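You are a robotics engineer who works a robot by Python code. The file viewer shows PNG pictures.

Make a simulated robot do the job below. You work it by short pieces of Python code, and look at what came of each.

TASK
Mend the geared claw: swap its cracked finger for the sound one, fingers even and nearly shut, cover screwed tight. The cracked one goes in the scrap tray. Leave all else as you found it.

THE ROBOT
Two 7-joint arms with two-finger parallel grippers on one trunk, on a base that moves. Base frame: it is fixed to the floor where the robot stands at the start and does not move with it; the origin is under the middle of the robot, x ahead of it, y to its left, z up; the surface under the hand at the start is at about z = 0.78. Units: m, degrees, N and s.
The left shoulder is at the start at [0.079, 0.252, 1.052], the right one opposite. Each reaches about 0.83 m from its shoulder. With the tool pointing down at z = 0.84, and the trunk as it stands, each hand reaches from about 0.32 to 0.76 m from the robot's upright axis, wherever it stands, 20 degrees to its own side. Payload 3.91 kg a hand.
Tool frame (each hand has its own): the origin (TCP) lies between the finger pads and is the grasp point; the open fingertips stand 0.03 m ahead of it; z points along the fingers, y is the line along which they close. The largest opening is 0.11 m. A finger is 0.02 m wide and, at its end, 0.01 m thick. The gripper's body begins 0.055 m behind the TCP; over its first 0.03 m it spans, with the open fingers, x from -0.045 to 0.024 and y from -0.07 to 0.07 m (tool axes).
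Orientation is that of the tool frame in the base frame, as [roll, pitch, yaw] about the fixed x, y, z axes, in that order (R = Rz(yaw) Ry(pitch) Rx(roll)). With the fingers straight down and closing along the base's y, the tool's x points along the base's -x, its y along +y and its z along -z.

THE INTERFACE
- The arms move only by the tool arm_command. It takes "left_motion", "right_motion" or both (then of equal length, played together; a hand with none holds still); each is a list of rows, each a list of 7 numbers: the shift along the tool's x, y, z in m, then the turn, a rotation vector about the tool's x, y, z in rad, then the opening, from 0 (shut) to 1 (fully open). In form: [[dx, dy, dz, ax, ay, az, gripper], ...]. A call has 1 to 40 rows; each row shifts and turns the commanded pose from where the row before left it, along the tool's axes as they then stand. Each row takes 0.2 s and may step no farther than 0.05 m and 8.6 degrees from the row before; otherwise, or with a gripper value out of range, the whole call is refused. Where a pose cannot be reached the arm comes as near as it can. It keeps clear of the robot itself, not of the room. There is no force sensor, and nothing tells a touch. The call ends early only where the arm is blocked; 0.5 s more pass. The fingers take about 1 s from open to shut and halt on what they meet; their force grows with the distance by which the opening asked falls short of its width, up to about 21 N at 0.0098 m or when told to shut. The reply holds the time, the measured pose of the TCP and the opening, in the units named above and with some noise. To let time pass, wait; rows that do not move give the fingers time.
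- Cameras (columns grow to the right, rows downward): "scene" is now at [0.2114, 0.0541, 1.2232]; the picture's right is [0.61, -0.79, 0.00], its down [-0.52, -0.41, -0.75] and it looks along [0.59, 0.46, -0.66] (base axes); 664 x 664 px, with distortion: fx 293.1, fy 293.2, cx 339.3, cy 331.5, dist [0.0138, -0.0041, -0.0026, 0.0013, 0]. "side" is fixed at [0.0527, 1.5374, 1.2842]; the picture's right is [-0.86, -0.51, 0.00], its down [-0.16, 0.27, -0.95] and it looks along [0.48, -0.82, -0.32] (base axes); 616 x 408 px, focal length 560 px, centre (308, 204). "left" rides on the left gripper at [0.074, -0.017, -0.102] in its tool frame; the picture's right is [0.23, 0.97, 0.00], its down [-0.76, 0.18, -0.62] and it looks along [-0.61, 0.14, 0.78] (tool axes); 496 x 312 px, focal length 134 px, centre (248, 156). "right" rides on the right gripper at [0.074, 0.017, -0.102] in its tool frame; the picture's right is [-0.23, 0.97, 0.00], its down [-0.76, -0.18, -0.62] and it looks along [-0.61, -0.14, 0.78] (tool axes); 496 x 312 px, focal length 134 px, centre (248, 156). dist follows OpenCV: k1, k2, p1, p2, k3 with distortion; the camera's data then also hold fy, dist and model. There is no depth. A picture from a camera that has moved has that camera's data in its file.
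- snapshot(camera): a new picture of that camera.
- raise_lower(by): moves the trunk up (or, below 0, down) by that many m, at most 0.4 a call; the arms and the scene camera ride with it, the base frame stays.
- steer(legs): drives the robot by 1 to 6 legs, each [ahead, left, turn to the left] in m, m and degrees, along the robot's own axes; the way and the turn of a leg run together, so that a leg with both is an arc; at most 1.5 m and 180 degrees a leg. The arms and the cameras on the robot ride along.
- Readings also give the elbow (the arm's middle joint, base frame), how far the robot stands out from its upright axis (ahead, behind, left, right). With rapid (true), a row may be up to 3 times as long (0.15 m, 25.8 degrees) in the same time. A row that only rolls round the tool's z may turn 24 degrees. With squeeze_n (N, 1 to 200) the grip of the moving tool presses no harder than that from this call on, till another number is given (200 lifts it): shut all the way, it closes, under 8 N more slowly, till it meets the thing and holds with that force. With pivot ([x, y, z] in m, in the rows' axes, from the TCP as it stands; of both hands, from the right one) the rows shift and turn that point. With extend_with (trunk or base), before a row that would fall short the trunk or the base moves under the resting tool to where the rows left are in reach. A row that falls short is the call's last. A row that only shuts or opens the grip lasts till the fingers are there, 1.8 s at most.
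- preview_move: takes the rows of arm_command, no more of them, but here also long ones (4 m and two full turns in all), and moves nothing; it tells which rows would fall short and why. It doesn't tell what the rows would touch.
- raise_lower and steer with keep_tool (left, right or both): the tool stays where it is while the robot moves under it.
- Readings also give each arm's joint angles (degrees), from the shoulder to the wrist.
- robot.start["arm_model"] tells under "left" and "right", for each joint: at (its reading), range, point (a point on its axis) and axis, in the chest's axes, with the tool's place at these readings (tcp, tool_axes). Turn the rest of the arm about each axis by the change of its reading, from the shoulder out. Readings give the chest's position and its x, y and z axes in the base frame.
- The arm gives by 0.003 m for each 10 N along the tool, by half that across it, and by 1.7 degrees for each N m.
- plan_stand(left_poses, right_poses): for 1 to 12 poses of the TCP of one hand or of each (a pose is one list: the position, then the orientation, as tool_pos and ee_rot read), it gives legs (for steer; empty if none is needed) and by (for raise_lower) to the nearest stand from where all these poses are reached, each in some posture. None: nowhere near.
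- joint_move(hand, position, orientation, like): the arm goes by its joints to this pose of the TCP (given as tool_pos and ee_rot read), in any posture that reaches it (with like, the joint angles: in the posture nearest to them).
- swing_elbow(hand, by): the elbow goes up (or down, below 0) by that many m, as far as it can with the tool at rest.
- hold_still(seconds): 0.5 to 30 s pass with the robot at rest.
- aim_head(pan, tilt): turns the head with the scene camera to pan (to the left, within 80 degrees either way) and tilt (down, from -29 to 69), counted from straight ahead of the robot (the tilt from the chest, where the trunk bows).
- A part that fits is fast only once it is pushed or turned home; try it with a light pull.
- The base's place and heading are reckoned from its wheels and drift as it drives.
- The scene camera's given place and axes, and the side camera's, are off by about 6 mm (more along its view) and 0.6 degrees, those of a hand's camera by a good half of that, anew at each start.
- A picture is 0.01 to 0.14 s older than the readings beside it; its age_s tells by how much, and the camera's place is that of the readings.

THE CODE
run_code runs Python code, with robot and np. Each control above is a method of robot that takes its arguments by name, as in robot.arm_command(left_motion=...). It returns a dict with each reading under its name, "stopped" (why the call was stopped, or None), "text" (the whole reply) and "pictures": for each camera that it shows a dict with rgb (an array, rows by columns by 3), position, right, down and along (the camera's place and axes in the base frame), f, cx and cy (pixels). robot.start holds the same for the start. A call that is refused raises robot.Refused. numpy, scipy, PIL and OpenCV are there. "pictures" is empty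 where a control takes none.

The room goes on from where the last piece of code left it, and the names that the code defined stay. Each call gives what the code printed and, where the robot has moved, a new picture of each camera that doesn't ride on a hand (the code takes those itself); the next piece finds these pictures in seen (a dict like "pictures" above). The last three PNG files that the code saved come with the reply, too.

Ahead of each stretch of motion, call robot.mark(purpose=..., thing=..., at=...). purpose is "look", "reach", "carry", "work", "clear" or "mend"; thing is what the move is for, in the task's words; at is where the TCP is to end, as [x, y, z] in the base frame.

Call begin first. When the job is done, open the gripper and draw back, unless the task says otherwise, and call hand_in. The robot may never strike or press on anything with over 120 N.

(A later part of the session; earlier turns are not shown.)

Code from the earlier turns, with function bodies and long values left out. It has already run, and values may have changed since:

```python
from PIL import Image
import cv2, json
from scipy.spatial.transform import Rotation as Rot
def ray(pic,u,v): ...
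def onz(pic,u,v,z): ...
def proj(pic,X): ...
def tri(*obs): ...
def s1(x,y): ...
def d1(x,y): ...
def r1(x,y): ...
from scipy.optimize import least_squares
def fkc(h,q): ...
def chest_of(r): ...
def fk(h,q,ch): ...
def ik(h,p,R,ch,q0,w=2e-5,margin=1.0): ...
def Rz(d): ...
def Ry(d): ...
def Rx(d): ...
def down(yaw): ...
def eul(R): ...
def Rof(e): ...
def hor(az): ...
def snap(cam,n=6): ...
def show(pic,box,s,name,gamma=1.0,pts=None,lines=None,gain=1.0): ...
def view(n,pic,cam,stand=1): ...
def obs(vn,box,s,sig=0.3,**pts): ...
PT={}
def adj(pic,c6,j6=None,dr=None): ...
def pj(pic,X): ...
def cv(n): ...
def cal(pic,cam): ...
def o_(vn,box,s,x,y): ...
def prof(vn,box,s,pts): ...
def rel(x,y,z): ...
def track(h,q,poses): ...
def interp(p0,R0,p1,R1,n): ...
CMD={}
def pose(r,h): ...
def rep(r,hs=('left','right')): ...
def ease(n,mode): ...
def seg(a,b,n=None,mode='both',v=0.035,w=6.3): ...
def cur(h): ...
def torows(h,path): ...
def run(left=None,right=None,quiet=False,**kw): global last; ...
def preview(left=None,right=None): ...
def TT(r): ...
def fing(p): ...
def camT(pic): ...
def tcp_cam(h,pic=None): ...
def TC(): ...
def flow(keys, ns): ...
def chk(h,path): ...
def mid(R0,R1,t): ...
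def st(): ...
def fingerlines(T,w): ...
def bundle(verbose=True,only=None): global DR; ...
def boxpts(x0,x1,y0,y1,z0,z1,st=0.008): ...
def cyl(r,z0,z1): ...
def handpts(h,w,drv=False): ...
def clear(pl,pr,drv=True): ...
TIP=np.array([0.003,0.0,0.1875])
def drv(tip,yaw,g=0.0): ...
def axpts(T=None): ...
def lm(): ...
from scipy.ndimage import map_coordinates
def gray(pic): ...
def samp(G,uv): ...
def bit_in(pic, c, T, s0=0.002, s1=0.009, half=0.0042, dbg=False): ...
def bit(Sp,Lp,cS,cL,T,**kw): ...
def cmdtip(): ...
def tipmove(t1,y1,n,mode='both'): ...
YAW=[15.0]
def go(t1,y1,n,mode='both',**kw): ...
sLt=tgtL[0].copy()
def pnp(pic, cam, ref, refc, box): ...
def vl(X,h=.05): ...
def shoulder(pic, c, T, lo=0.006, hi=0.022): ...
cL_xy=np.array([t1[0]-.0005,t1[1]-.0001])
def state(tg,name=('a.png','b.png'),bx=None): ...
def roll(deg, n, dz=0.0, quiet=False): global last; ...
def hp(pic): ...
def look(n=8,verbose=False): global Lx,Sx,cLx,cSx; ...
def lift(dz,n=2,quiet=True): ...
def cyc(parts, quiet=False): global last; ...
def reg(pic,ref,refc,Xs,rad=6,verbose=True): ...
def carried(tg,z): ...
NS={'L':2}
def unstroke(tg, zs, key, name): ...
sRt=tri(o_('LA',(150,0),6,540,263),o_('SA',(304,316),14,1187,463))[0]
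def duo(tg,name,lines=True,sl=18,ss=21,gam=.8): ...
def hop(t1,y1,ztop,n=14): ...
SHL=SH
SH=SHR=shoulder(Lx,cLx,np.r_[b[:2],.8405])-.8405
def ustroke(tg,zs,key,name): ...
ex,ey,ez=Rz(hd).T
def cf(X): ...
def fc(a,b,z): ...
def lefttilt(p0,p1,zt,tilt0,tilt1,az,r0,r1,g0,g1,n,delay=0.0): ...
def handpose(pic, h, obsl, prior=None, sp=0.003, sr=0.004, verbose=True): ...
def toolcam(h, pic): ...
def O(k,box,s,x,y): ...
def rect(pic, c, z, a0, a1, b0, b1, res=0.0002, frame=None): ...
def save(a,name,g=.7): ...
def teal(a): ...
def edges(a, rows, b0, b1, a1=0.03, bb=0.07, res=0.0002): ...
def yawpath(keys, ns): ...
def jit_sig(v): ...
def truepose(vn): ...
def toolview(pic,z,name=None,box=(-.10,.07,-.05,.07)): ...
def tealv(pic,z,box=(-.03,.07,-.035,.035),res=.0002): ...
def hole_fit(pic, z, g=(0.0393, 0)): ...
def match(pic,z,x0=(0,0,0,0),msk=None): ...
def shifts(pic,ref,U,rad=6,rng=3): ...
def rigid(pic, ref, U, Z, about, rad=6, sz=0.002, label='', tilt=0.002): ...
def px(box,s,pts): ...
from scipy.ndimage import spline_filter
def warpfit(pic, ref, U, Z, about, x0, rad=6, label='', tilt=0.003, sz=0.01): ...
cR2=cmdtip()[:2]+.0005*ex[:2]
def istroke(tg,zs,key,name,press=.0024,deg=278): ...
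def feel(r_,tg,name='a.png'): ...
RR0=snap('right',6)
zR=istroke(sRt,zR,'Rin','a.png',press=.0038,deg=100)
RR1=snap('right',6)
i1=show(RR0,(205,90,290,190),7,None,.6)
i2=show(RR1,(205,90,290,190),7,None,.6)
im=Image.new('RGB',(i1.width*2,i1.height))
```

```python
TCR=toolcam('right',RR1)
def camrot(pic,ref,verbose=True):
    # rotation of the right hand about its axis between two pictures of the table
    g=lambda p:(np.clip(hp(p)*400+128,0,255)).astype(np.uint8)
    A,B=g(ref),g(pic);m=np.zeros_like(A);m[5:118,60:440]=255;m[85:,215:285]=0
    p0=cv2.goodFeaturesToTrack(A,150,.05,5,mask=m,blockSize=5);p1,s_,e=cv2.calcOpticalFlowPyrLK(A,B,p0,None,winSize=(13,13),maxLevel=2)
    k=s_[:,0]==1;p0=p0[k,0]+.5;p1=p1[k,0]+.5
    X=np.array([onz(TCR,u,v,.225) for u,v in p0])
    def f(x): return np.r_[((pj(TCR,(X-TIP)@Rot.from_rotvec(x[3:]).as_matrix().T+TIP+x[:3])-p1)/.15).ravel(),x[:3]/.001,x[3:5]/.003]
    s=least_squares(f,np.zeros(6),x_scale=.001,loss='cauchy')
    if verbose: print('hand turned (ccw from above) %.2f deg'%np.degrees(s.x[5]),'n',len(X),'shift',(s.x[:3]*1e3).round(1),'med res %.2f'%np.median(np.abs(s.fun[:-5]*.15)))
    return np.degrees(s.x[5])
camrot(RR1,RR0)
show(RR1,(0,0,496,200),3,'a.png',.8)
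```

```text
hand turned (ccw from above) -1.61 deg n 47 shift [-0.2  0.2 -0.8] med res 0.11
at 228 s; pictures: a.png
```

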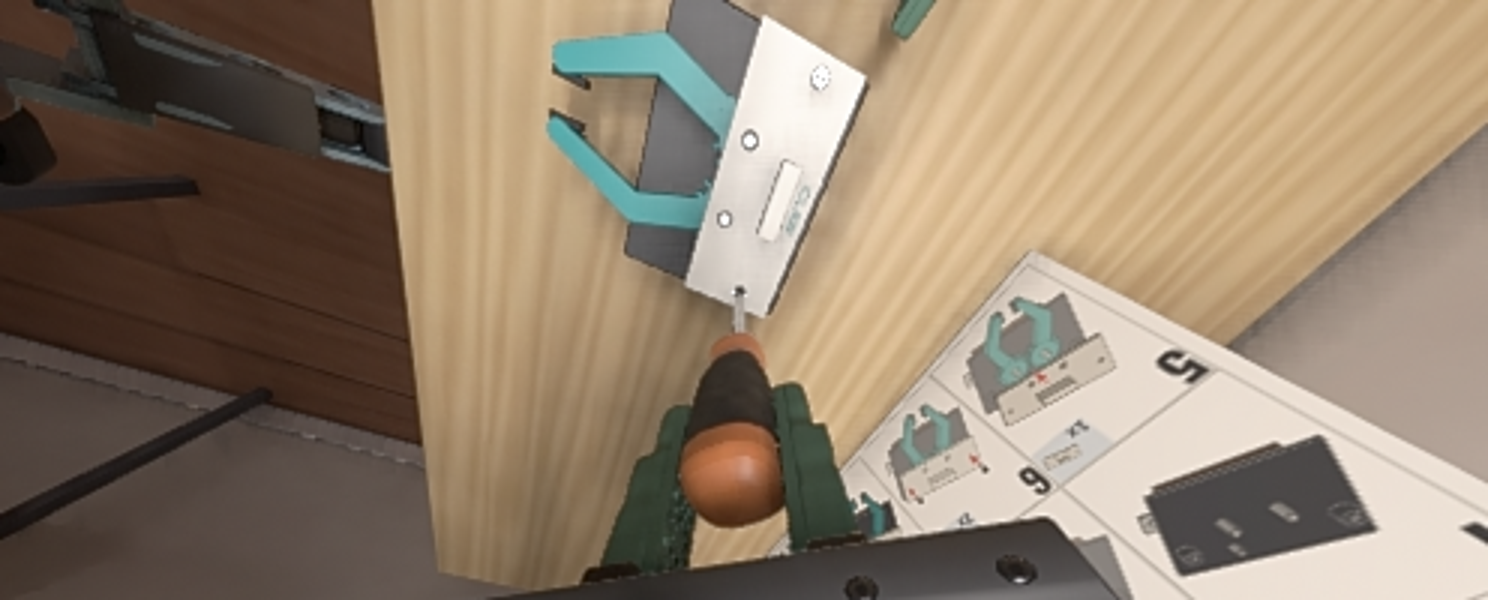

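```python
WP=np.array([PT[k] for k in('pL','pR','cFL','cFR','cBL','cBR','bFL','bFR','h1','h2','b1','b2')]+[fc(-.127,.012,.8235),fc(-.127,-.012,.8235),fc(-.0776,.0435,.8235),fc(-.0776,-.0435,.8235),fc(.002,.02,.8455),fc(.002,-.02,.8455)])
def twist(pic,T1,ref,T0,rad=5):
    # true turn of the right hand between two pictures, minus the commanded one (deg, ccw from above)
    Xt=(WP-T0[0])@T0[1];U=pj(TCR,Xt);X1=(WP-T1[0])@T1[1];U1=pj(TCR,X1)
    ok=lambda U:(U[:,0]>10)&(U[:,0]<486)&(U[:,1]>8)&(U[:,1]<150)&~((np.abs(U[:,0]-246)<8+np.clip(U[:,1]-100,0,60)*.8)&(U[:,1]>88))
    k=ok(U)&ok(U1);U=U[k];Z=Xt[k,2]
    gx,gy=np.meshgrid(np.arange(-rad,rad+.1,.7),np.arange(-rad,rad+.1,.7));m=gx**2+gy**2<=rad**2;off=np.stack([gx[m],gy[m]],1)
    As,Bs=spline_filter(hp(ref)),spline_filter(hp(pic))
    def sp(G,uv): return map_coordinates(G,[uv[...,1]-.5,uv[...,0]-.5],order=3,mode='nearest',prefilter=False)
    uv=U[:,None]+off[None];d=((uv[...,0:1]-TCR['cx'])/TCR['f'])*TCR['right']+((uv[...,1:2]-TCR['cy'])/TCR['f'])*TCR['down']+TCR['along']
    X=TCR['position']+d*((Z[:,None]-TCR['position'][2])/d[...,2])[...,None];X=((X@T0[1].T+T0[0])-T1[0])@T1[1]
    def nz(a): a=a-a.mean(1,keepdims=True);return a/np.linalg.norm(a,axis=1,keepdims=True)
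    A=nz(sp(As,uv))
    def B(x): return nz(sp(Bs,pj(TCR,((X-TIP)@Rot.from_rotvec(x[3:]).as_matrix().T+TIP+x[:3]).reshape(-1,3))).reshape(A.shape))
    s=least_squares(lambda x:np.r_[(B(x)-A).ravel()*10,x[:2]/.001,x[2]/.003,x[3:5]/.004],np.zeros(6),x_scale=[.001]*3+[.01]*3)
    print('   twist vs reference %.2f deg'%np.degrees(s.x[5]),'n',len(U),'cc %.2f'%np.mean((B(s.x)*A).sum(1)),'shift',(s.x[:3]*1e3).round(1));return np.degrees(s.x[5])
T_RR0=drv(np.r_[cR2,.8307],-53)[:2];T_RR1=CMD['right']
twist(RR1,T_RR1,RR0,T_RR0)
r_=cyc([(0,-.003,2),(-12,0,2)],quiet=True);feel(r_,sRt,'b.png');RR2=snap('right',8);twist(RR2,CMD['right'],RR0,T_RR0)
if r_['right_gripper_width']<.0289:
    r_=cyc([(-12,0,2)],quiet=True);feel(r_,sRt,'b.png');RR2=snap('right',8);twist(RR2,CMD['right'],RR0,T_RR0)
i1=show(RR0,(205,90,290,190),7,None,.6);i2=show(RR2,(205,90,290,190),7,None,.6);im=Image.new('RGB',(i1.width*2,i1.height));im.paste(i1,(0,0));im.paste(i2,(i1.width,0));im.save('c.png')
```

```text
twist vs reference 0.49 deg n 11 cc 0.97 shift [-0.  -0.2  0.9]
yaw -67 cmd z 0.8258 seen z 0.8176 lag mm -8.1 offset mm [2.4 0.1]
   yaw lag read 0.50 cam 0.41 w 0.0287 j7 137.7
   twist vs reference 0.59 deg n 11 cc 0.94 shift [-0.1 -0.3  3.9]
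yaw -79 cmd z 0.8258 seen z 0.8176 lag mm -8.2 offset mm [0.8 0.6]
   yaw lag read 0.70 cam 0.68 w 0.0287 j7 148.7
   twist vs reference 0.91 deg n 10 cc 0.88 shift [-0.3 -0.4  5.1]
at 230 s; pictures: scene, side, b.png, c.png
```

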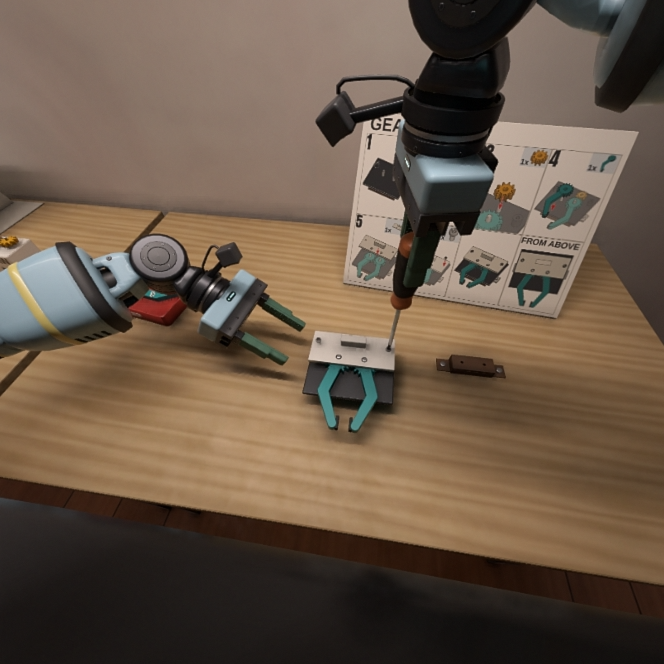

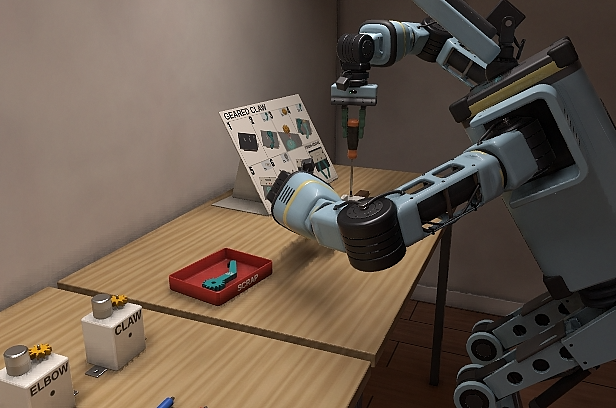

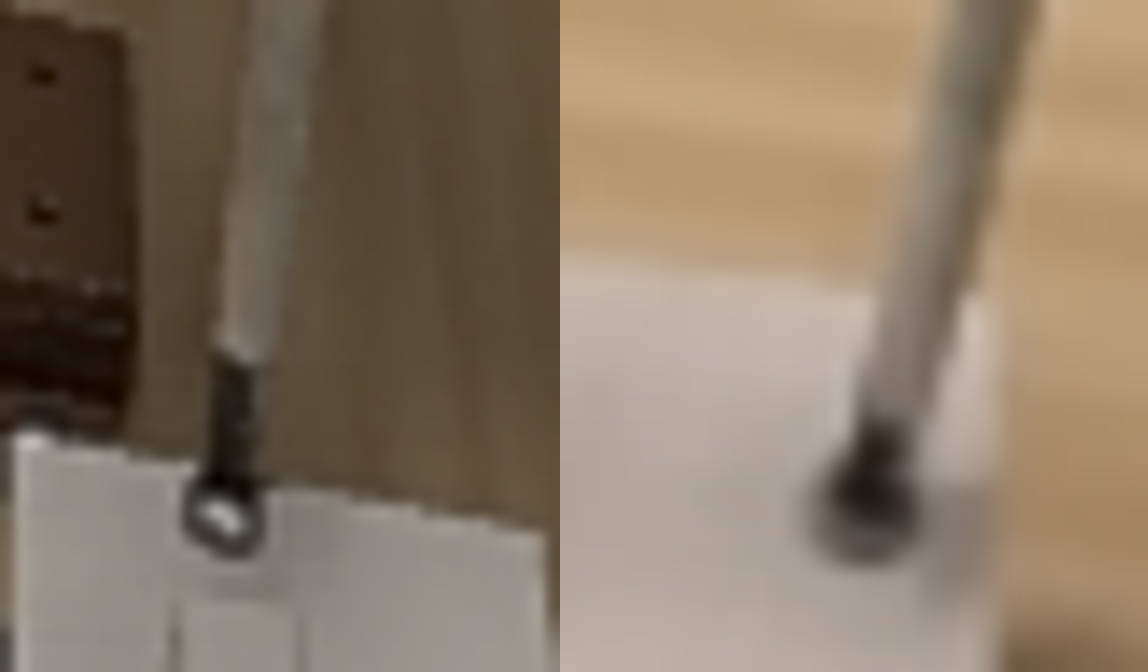

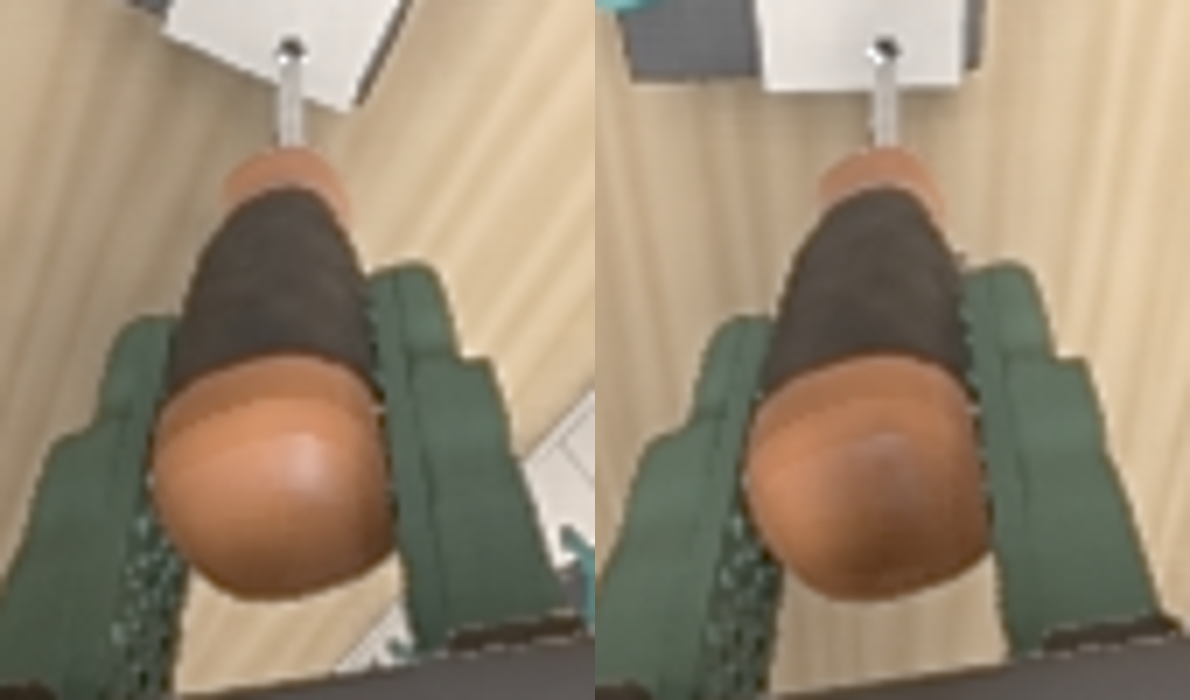

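```python
def state(tg,name=('a.png','b.png'),bx=None,zg=None):
    look();T=np.r_[tg[:2],max(cmdtip()[2],.8305)]
    z=shoulder(Lx,cLx,T,lo=.009)-SH
    try:
        a_=bit_in(Sx,cSx,np.r_[tg[:2],z],s0=.008,s1=.011);b_=bit_in(Lx,cLx,np.r_[tg[:2],z],s0=.008,s1=.011)
        o=np.linalg.solve([a_[0][:2],b_[0][:2]],[a_[1],b_[1]])
    except Exception as e: o=np.zeros(2)*np.nan
    print('yaw',YAW[0],'cmd z %.4f seen z %.4f lag mm %.1f'%(cmdtip()[2],z,(z-cmdtip()[2])*1e3),'offset mm',(o*1e3).round(1))
    u,v=pj(cLx,tg)[0];i1=show(Lx,(u-16,v-36,u+24,v+12),14,None,0.8)
    u,v=pj(cSx,tg)[0];i2=show(Sx,(u-14,v-24,u+14,v+8),21,None,0.8)
    im=Image.new('RGB',(i1.width+i2.width,max(i1.height,i2.height)));im.paste(i1,(0,0));im.paste(i2,(i1.width,0));im.save(name[0]);return z
T_RR2=CMD['right']
r_=cyc([(-10,0,2)],quiet=True);feel(r_,sRt,'b.png');RR3=snap('right',8);T_RR3=CMD['right'];twist(RR3,T_RR3,RR0,T_RR0);twist(RR3,T_RR3,RR2,T_RR2)
i1=show(RR2,(205,90,290,190),7,None,.6);i2=show(RR3,(205,90,290,190),7,None,.6);im=Image.new('RGB',(i1.width*2,i1.height));im.paste(i1,(0,0));im.paste(i2,(i1.width,0));im.save('c.png')
```

```text
yaw -89 cmd z 0.8258 seen z 0.8319 lag mm 6.2 offset mm [ 0.3 -0. ]
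   yaw lag read 0.80 cam 0.86 w 0.0287 j7 157.5
   twist vs reference 1.14 deg n 10 cc 0.84 shift [-0.5 -0.3  5.7]
   twist vs reference 0.19 deg n 13 cc 0.96 shift [-0.2  0.3  0.6]
at 231 s; pictures: scene, side, b.png, c.png
```

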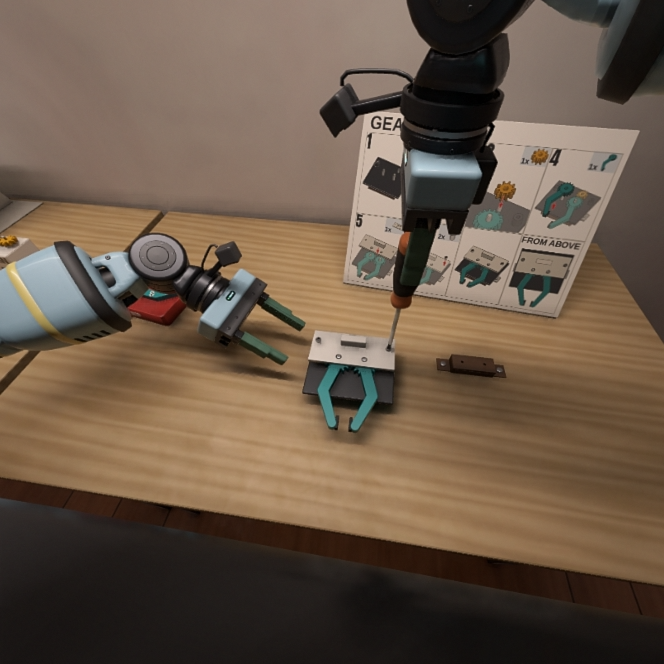

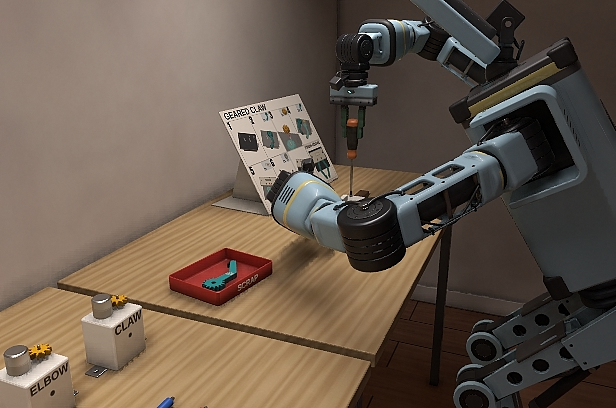

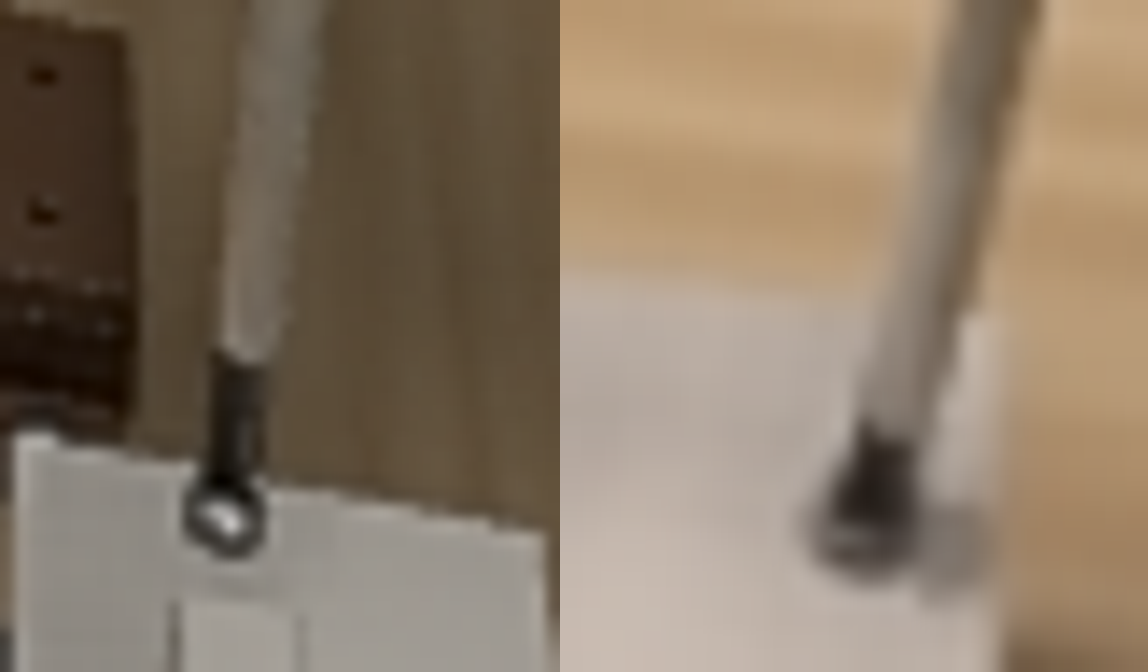

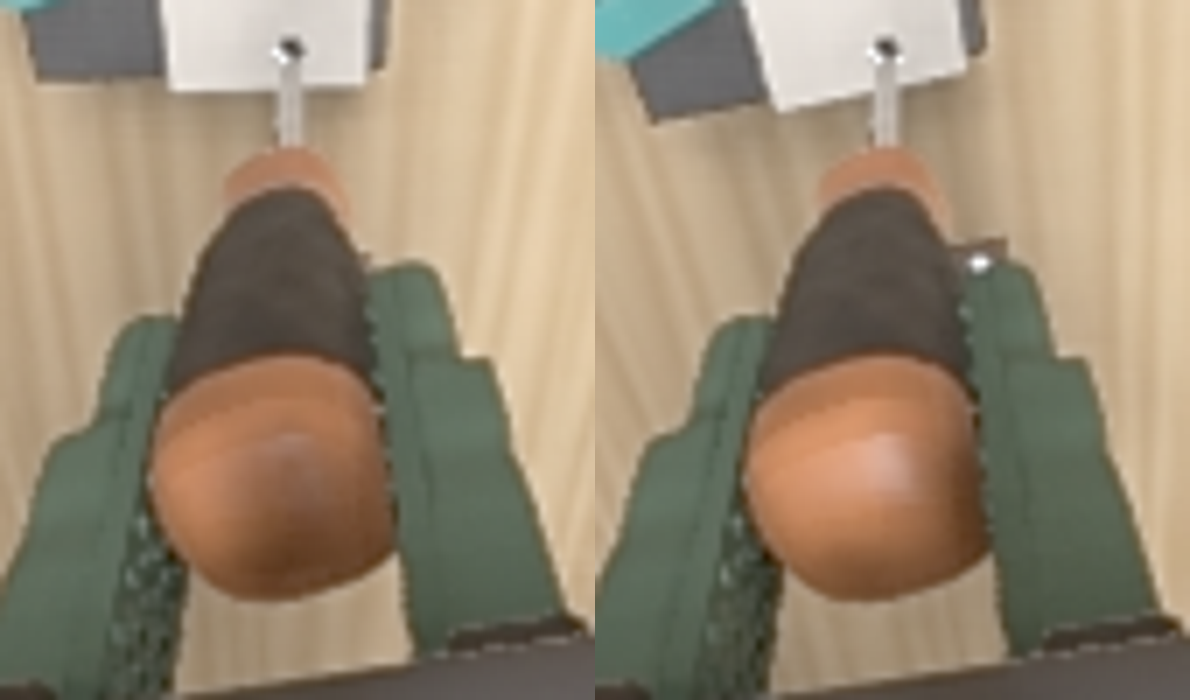

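```python
robot.mark(purpose='clear',thing='right cover screw',at=drv(np.r_[cR2,.841],-89)[0].tolist())
r_=cyc([(0,.841-cmdtip()[2],3)]);feel(r_,sRt,'b.png');RR4=snap('right',8);twist(RR4,CMD['right'],RR3,T_RR3);twist(RR4,CMD['right'],RR0,T_RR0)
duo(sRt,'a.png')
```

```text
right t 231.9 p [0.6746 0.2667 1.0285] rot [179.5, 0.0, 98.3] w 0.0287 err mm [-1.2 -1.5  0. ] deg [ 0.07 -0.49 -0.1 ] q [157.2, 14.9, -106.1, 90.6, 122.8, -84.5, 158.4] elb [0.5772, -0.0292, 1.2321]
yaw -89 cmd z 0.8410 seen z 0.8416 lag mm 0.6 offset mm [ 0.4 -0.1]
   yaw lag read -0.10 cam -0.08 w 0.0287 j7 158.4
   twist vs reference -0.87 deg n 13 cc 0.98 shift [ 0.1 -0.4 -6.8]
   twist vs reference 0.23 deg n 11 cc 0.86 shift [-0.3 -0.6 -1.5]
at 232 s; pictures: scene, side, b.png, a.png
```

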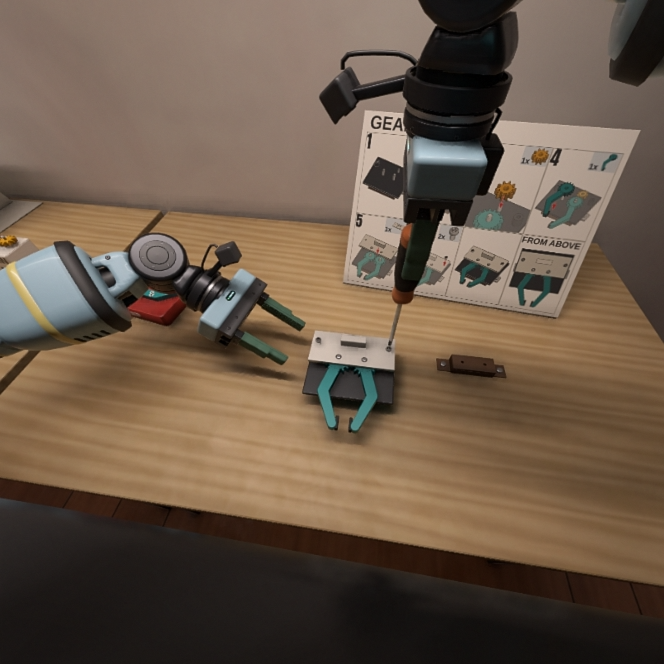

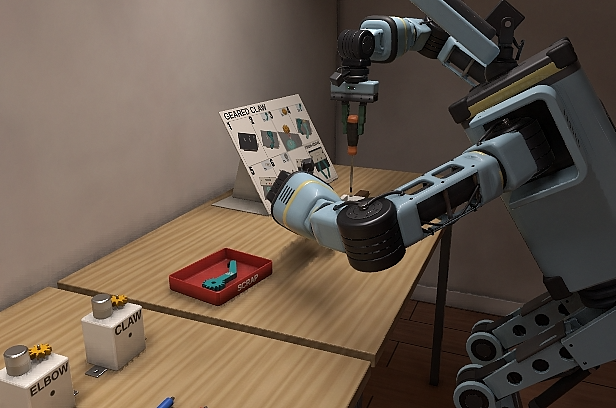

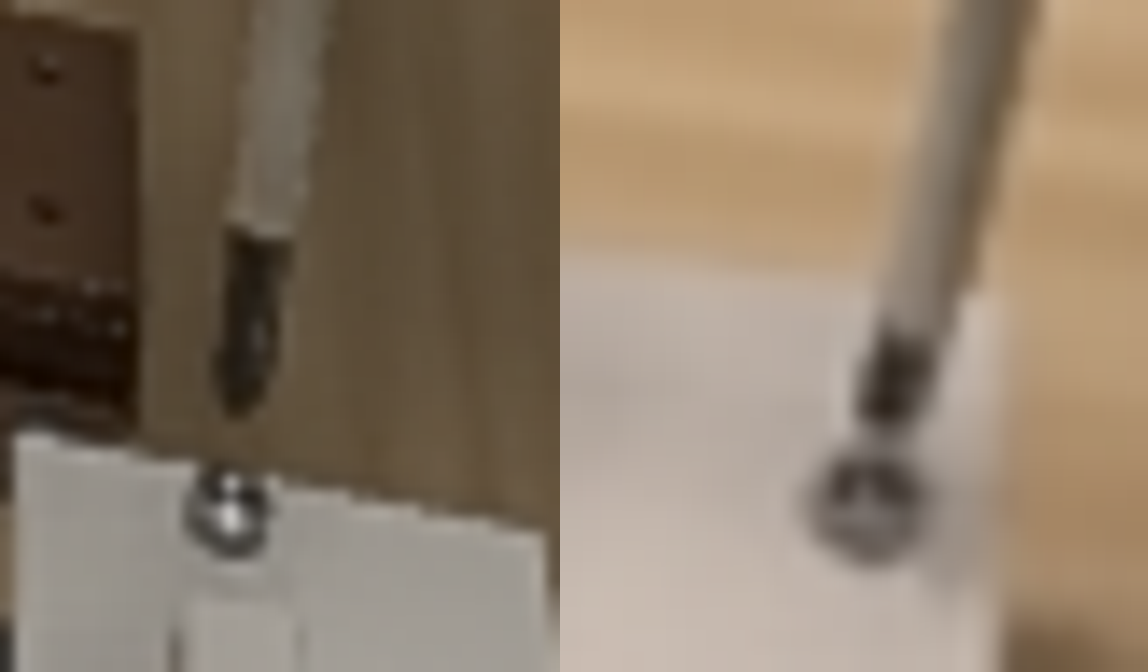

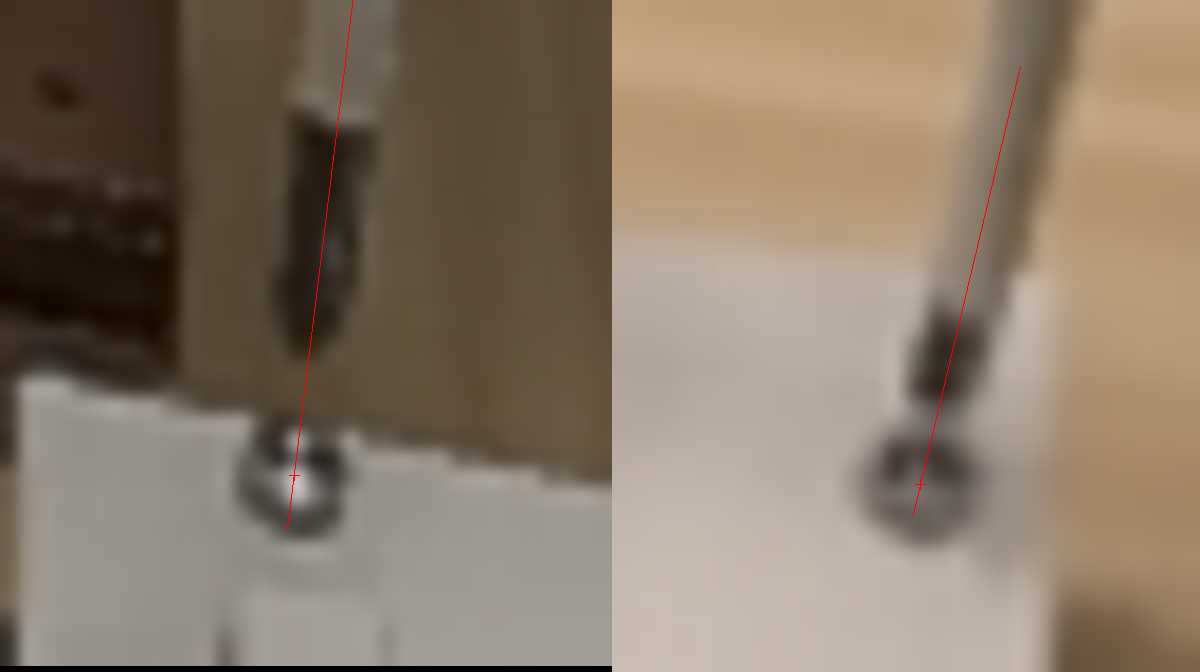

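```python
SH=SHL
t1=np.r_[cL_xy+.0004*ex[:2]+[0,.0002],.8450];path=hop(t1,225,.860,15);chk('right',path)
robot.mark(purpose='reach',thing='left cover screw',at=path[-1][0].tolist())
run(right=path,rapid=True);YAW[0]=225
look(10,True);b=bit(Sx,Lx,cSx,cLx,cmdtip(),s0=.004);print('to screw',b-sLt,'shoulder',shoulder(Lx,cLx,np.r_[b[:2],.845])-.845,SHL);duo(sLt+[0,0,.0042],'a.png')
```

```text
right 15 max step 0.016 20.9
right t 235.4 p [0.6573 0.3779 1.0334] rot [180.0, 0.0, 52.7] w 0.0287 err mm [-0.7 -1.4  0.9] deg [-0.  -0.   0.3] q [137.8, -3.2, -79.6, 72.2, 101.7, -103.4, -147.1] elb [0.607, 0.0825, 1.1473]
reg mm [-0.4  0.2  2.2] given [-0.7  0.   2.5] deg [-0.04  0.02 -0.01] cc [0.99 0.96 0.99 0.97 0.95 0.98 0.93 1.   1.   0.98 0.99] res 0.31
reg mm [-1.6  0.7  0.2] given [-1.6  1.7  0.7] deg [-0.06 -0.26  0.41] cc [0.92 1.   0.99 0.98 0.99 0.98 0.97 1.   1.   0.97] res 0.43
bit [0.658  0.3822 0.845 ] end z: scene 0.8476 left 0.8458 width 0.0041 0.0049
to screw [-0.0009  0.0001  0.0124] shoulder 0.014052922091151832 0.013561803422293295
at 235 s; pictures: scene, side, a.png
```

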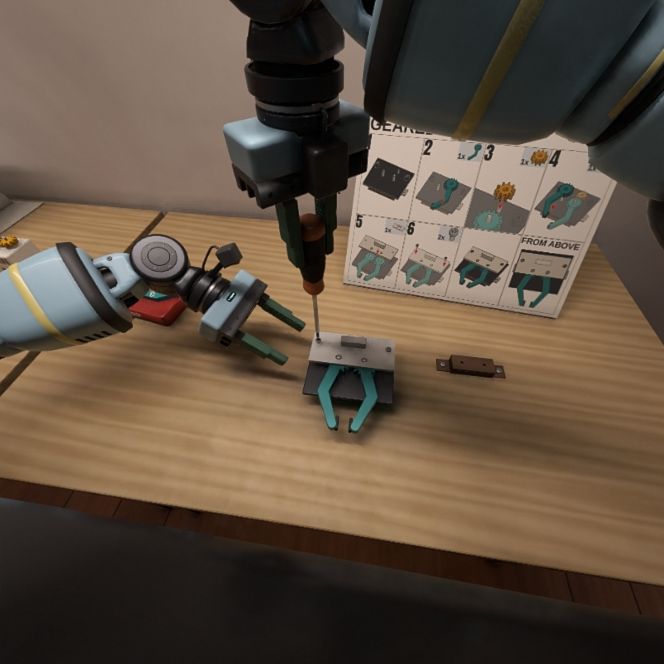

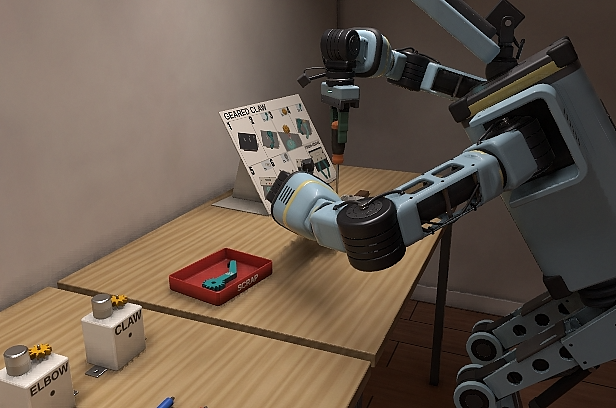

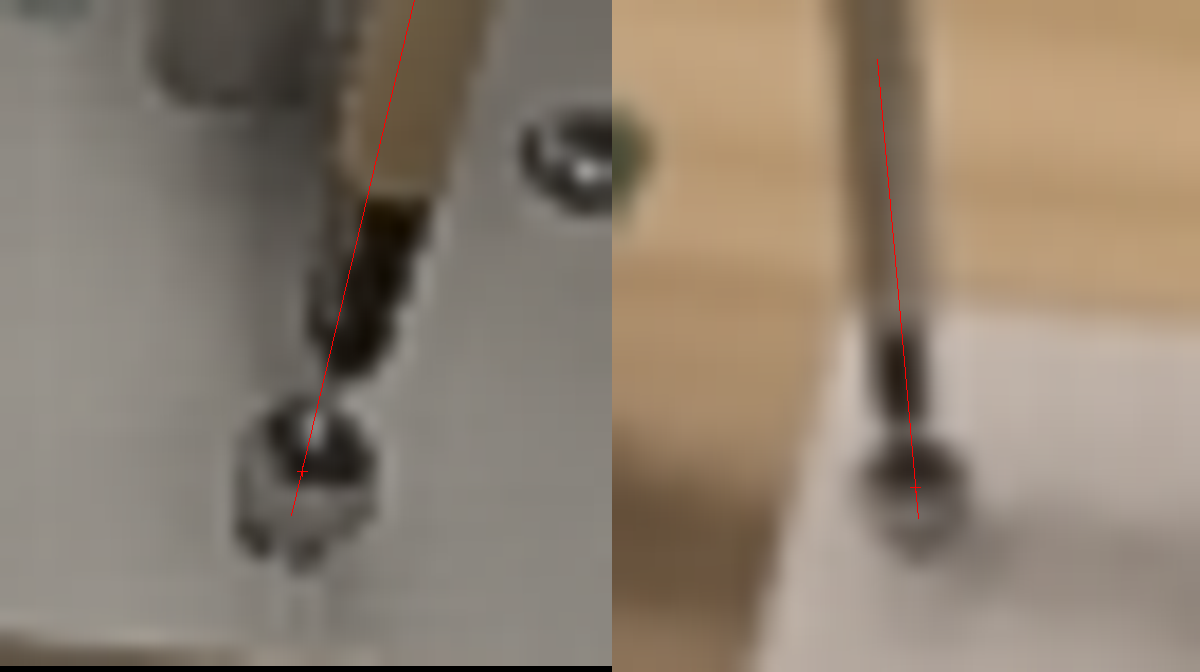

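```python
cL2=cmdtip()[:2]+.00065*ex[:2]
robot.mark(purpose='work',thing='left cover screw: screw in',at=drv(np.r_[cL2,.834],225)[0].tolist())
run(right=[drv(np.r_[cL2,z],225) for z in(.8425,.839,.836,.834)],quiet=True);z0_=state(sLt,('a.png',))
cyc([(-90,0,6),(-188,0,9)],quiet=True);zL=state(sLt,('b.png',));NS['Lin']=1
if .8348<zL<.8358:
    for i in range(3):
        zo=zL;zL=istroke(sLt,zL,'Lin','c.png')
        if not .0001<zo-zL<.0012: break
```

```text
yaw 225 cmd z 0.8340 seen z 0.8362 lag mm 2.2 offset mm [-0.6 -0.3]
yaw -53 cmd z 0.8340 seen z 0.8358 lag mm 1.8 offset mm [-0.5  0. ]
at 240 s; pictures: scene, side, a.png, b.png
```

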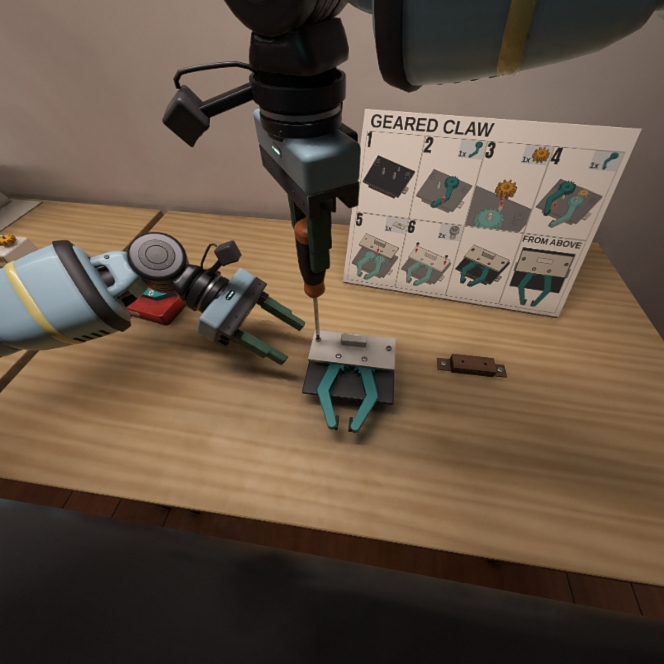

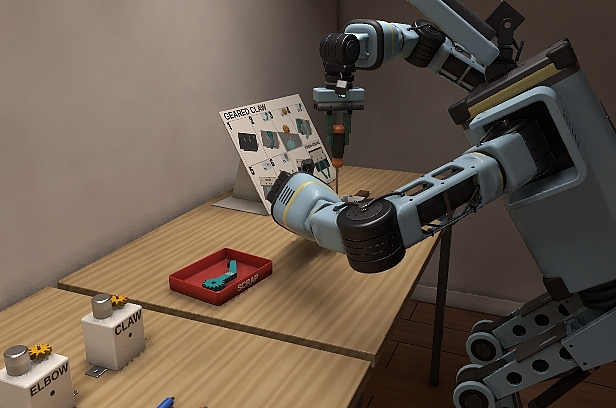

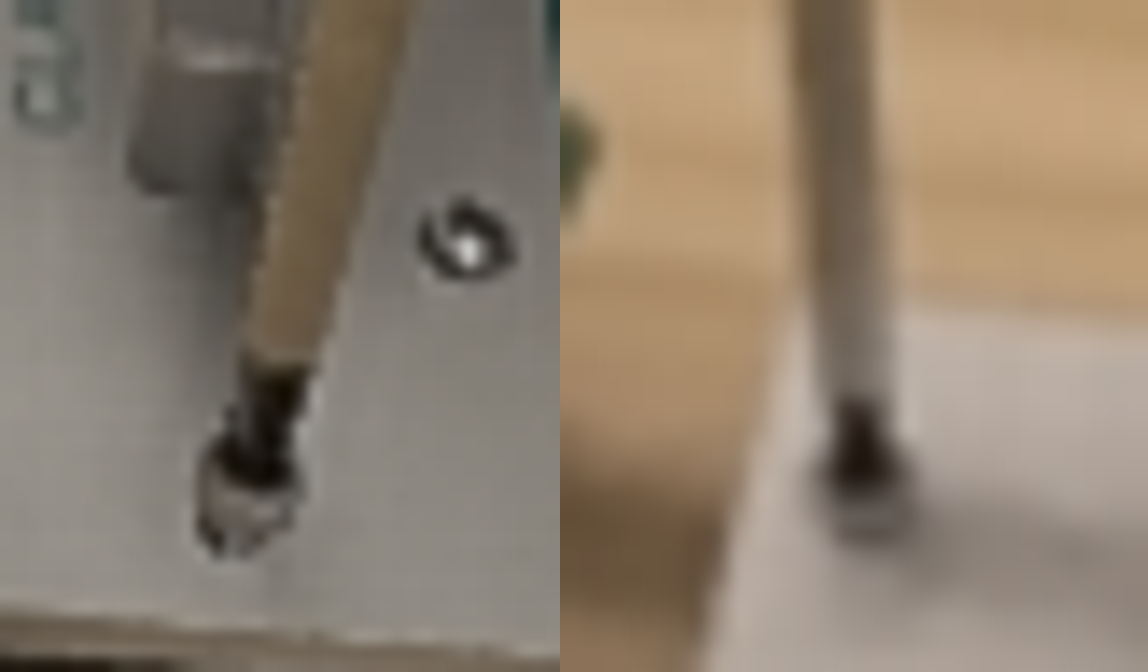

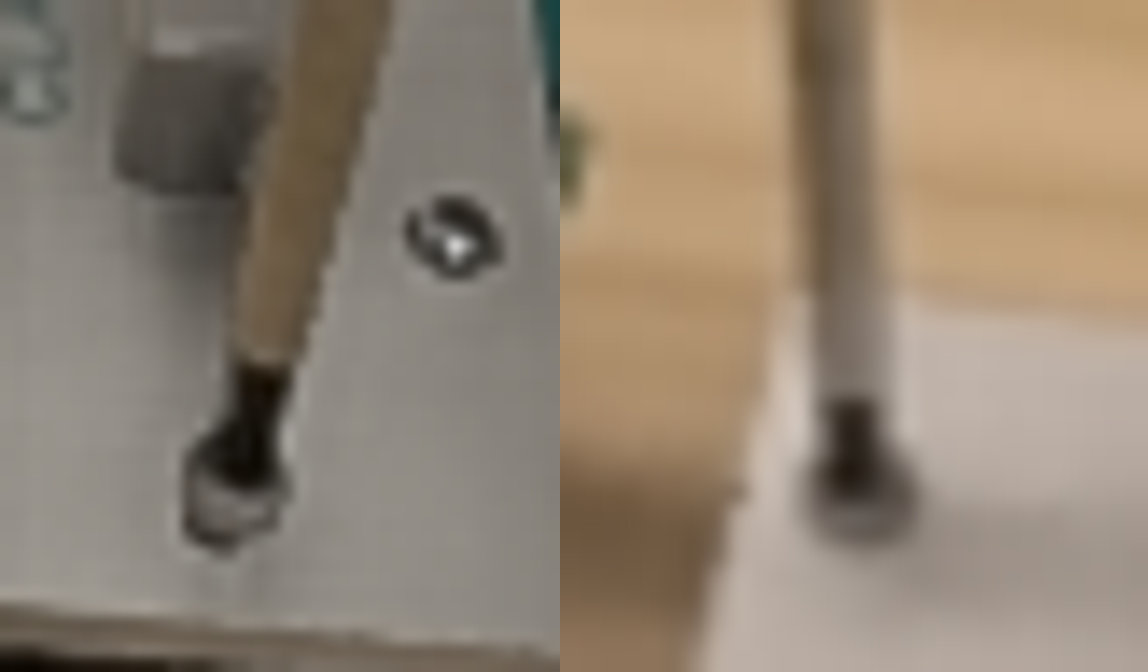

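```python
for i in range(4):
    zo=zL;zL=istroke(sLt,zL,'Lin','c.png')
    if not .00015<zo-zL<.0012: break
```

```text
yaw -53 cmd z 0.8334 seen z 0.8351 lag mm 1.7 offset mm [-0.2  0.1]
stroke 2 seated z 0.8351 sink 0.69 yaw lag -0.20 w 0.0287
yaw -53 cmd z 0.8327 seen z 0.8346 lag mm 1.9 offset mm [-0.2 -0. ]
stroke 3 seated z 0.8346 sink 0.50 yaw lag 0.10 w 0.0287
yaw -53 cmd z 0.8322 seen z 0.8339 lag mm 1.6 offset mm [-0.3 -0. ]
stroke 4 seated z 0.8339 sink 0.76 yaw lag -0.20 w 0.0287
yaw -53 cmd z 0.8315 seen z 0.8333 lag mm 1.8 offset mm [-0.3 -0. ]
stroke 5 seated z 0.8333 sink 0.61 yaw lag -0.40 w 0.0287
at 265 s; pictures: scene, side, c.png
```

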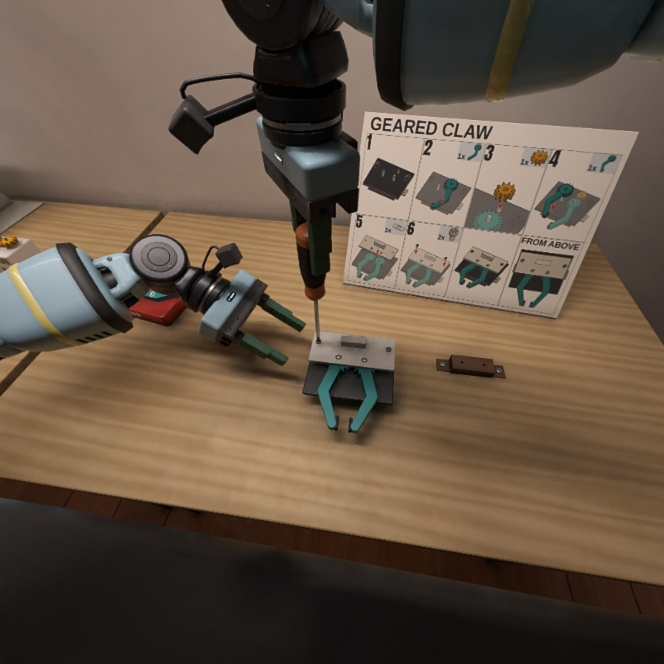

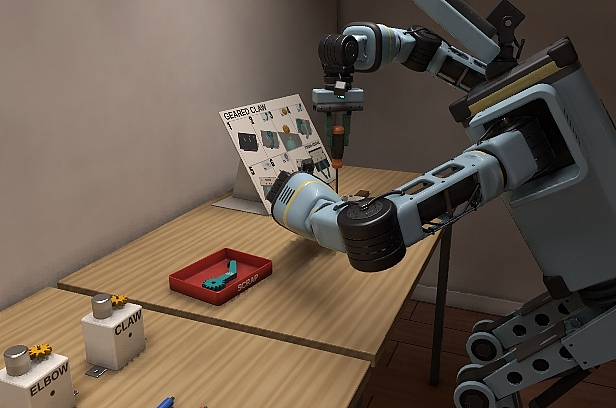

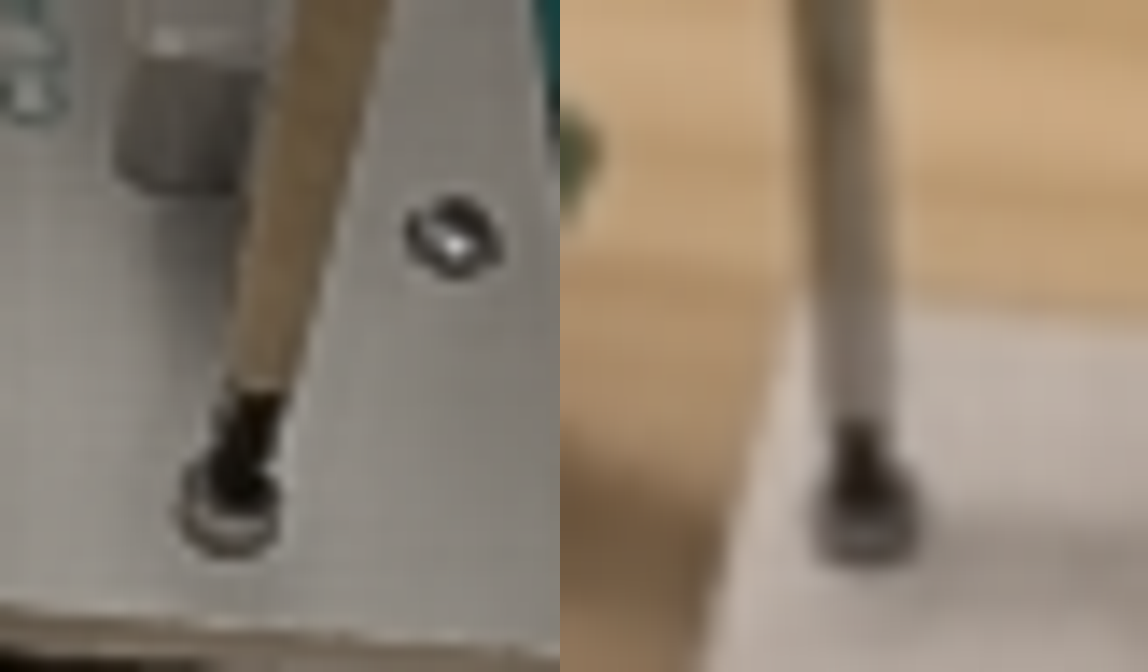

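```python
zL=istroke(sLt,zL,'Lin','c.png');RL0=snap('right',8);T_RL0=CMD['right']
zL=istroke(sLt,zL,'Lin','c.png',press=.0058,deg=215)
def fl(deg,n=2):
    r_=cyc([(deg,0,n)],quiet=True);o=feel(r_,sLt,'b.png');pic=snap('right',8);t=twist(pic,CMD['right'],RL0,T_RL0);return o,t,pic
for d_ in(-25,-25,-20,-15):
    o,t,pic=fl(d_)
    if o[3]>.02885 or o[0]>.8329 or (o[1]+o[2])/2>.72: break
```

```text
yaw -53 cmd z 0.8309 seen z 0.8324 lag mm 1.6 offset mm [-0.3 -0.1]
stroke 6 seated z 0.8324 sink 0.85 yaw lag -0.30 w 0.0287
yaw 10 cmd z 0.8266 seen z 0.8320 lag mm 5.4 offset mm [-0.1 -0.1]
stroke 7 seated z 0.8320 sink 0.43 yaw lag 0.30 w 0.0287
yaw -15 cmd z 0.8266 seen z 0.8322 lag mm 5.5 offset mm [-0.4  0. ]
   yaw lag read 0.40 cam 0.45 w 0.0287 j7 88.2
   twist vs reference 1.33 deg n 8 cc 0.81 shift [-0.1 -0.9  1.7]
yaw -40 cmd z 0.8266 seen z 0.8322 lag mm 5.6 offset mm [-0.4 -0.4]
   yaw lag read 0.30 cam 0.24 w 0.0287 j7 112.4
   twist vs reference 0.90 deg n 9 cc 0.95 shift [-0.2 -0.3  3. ]
yaw -60 cmd z 0.8266 seen z 0.8322 lag mm 5.6 offset mm [-0.4  0.1]
   yaw lag read 0.60 cam 0.54 w 0.0287 j7 132.0
   twist vs reference 1.02 deg n 8 cc 0.97 shift [-0.1  0.2  3.2]
yaw -75 cmd z 0.8266 seen z 0.8322 lag mm 5.6 offset mm [-0.2  0. ]
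   yaw lag read 0.80 cam 0.85 w 0.0287 j7 145.3
   twist vs reference 1.22 deg n 6 cc 0.93 shift [0.  0.6 3.2]
at 280 s; pictures: scene, side, c.png, b.png
```

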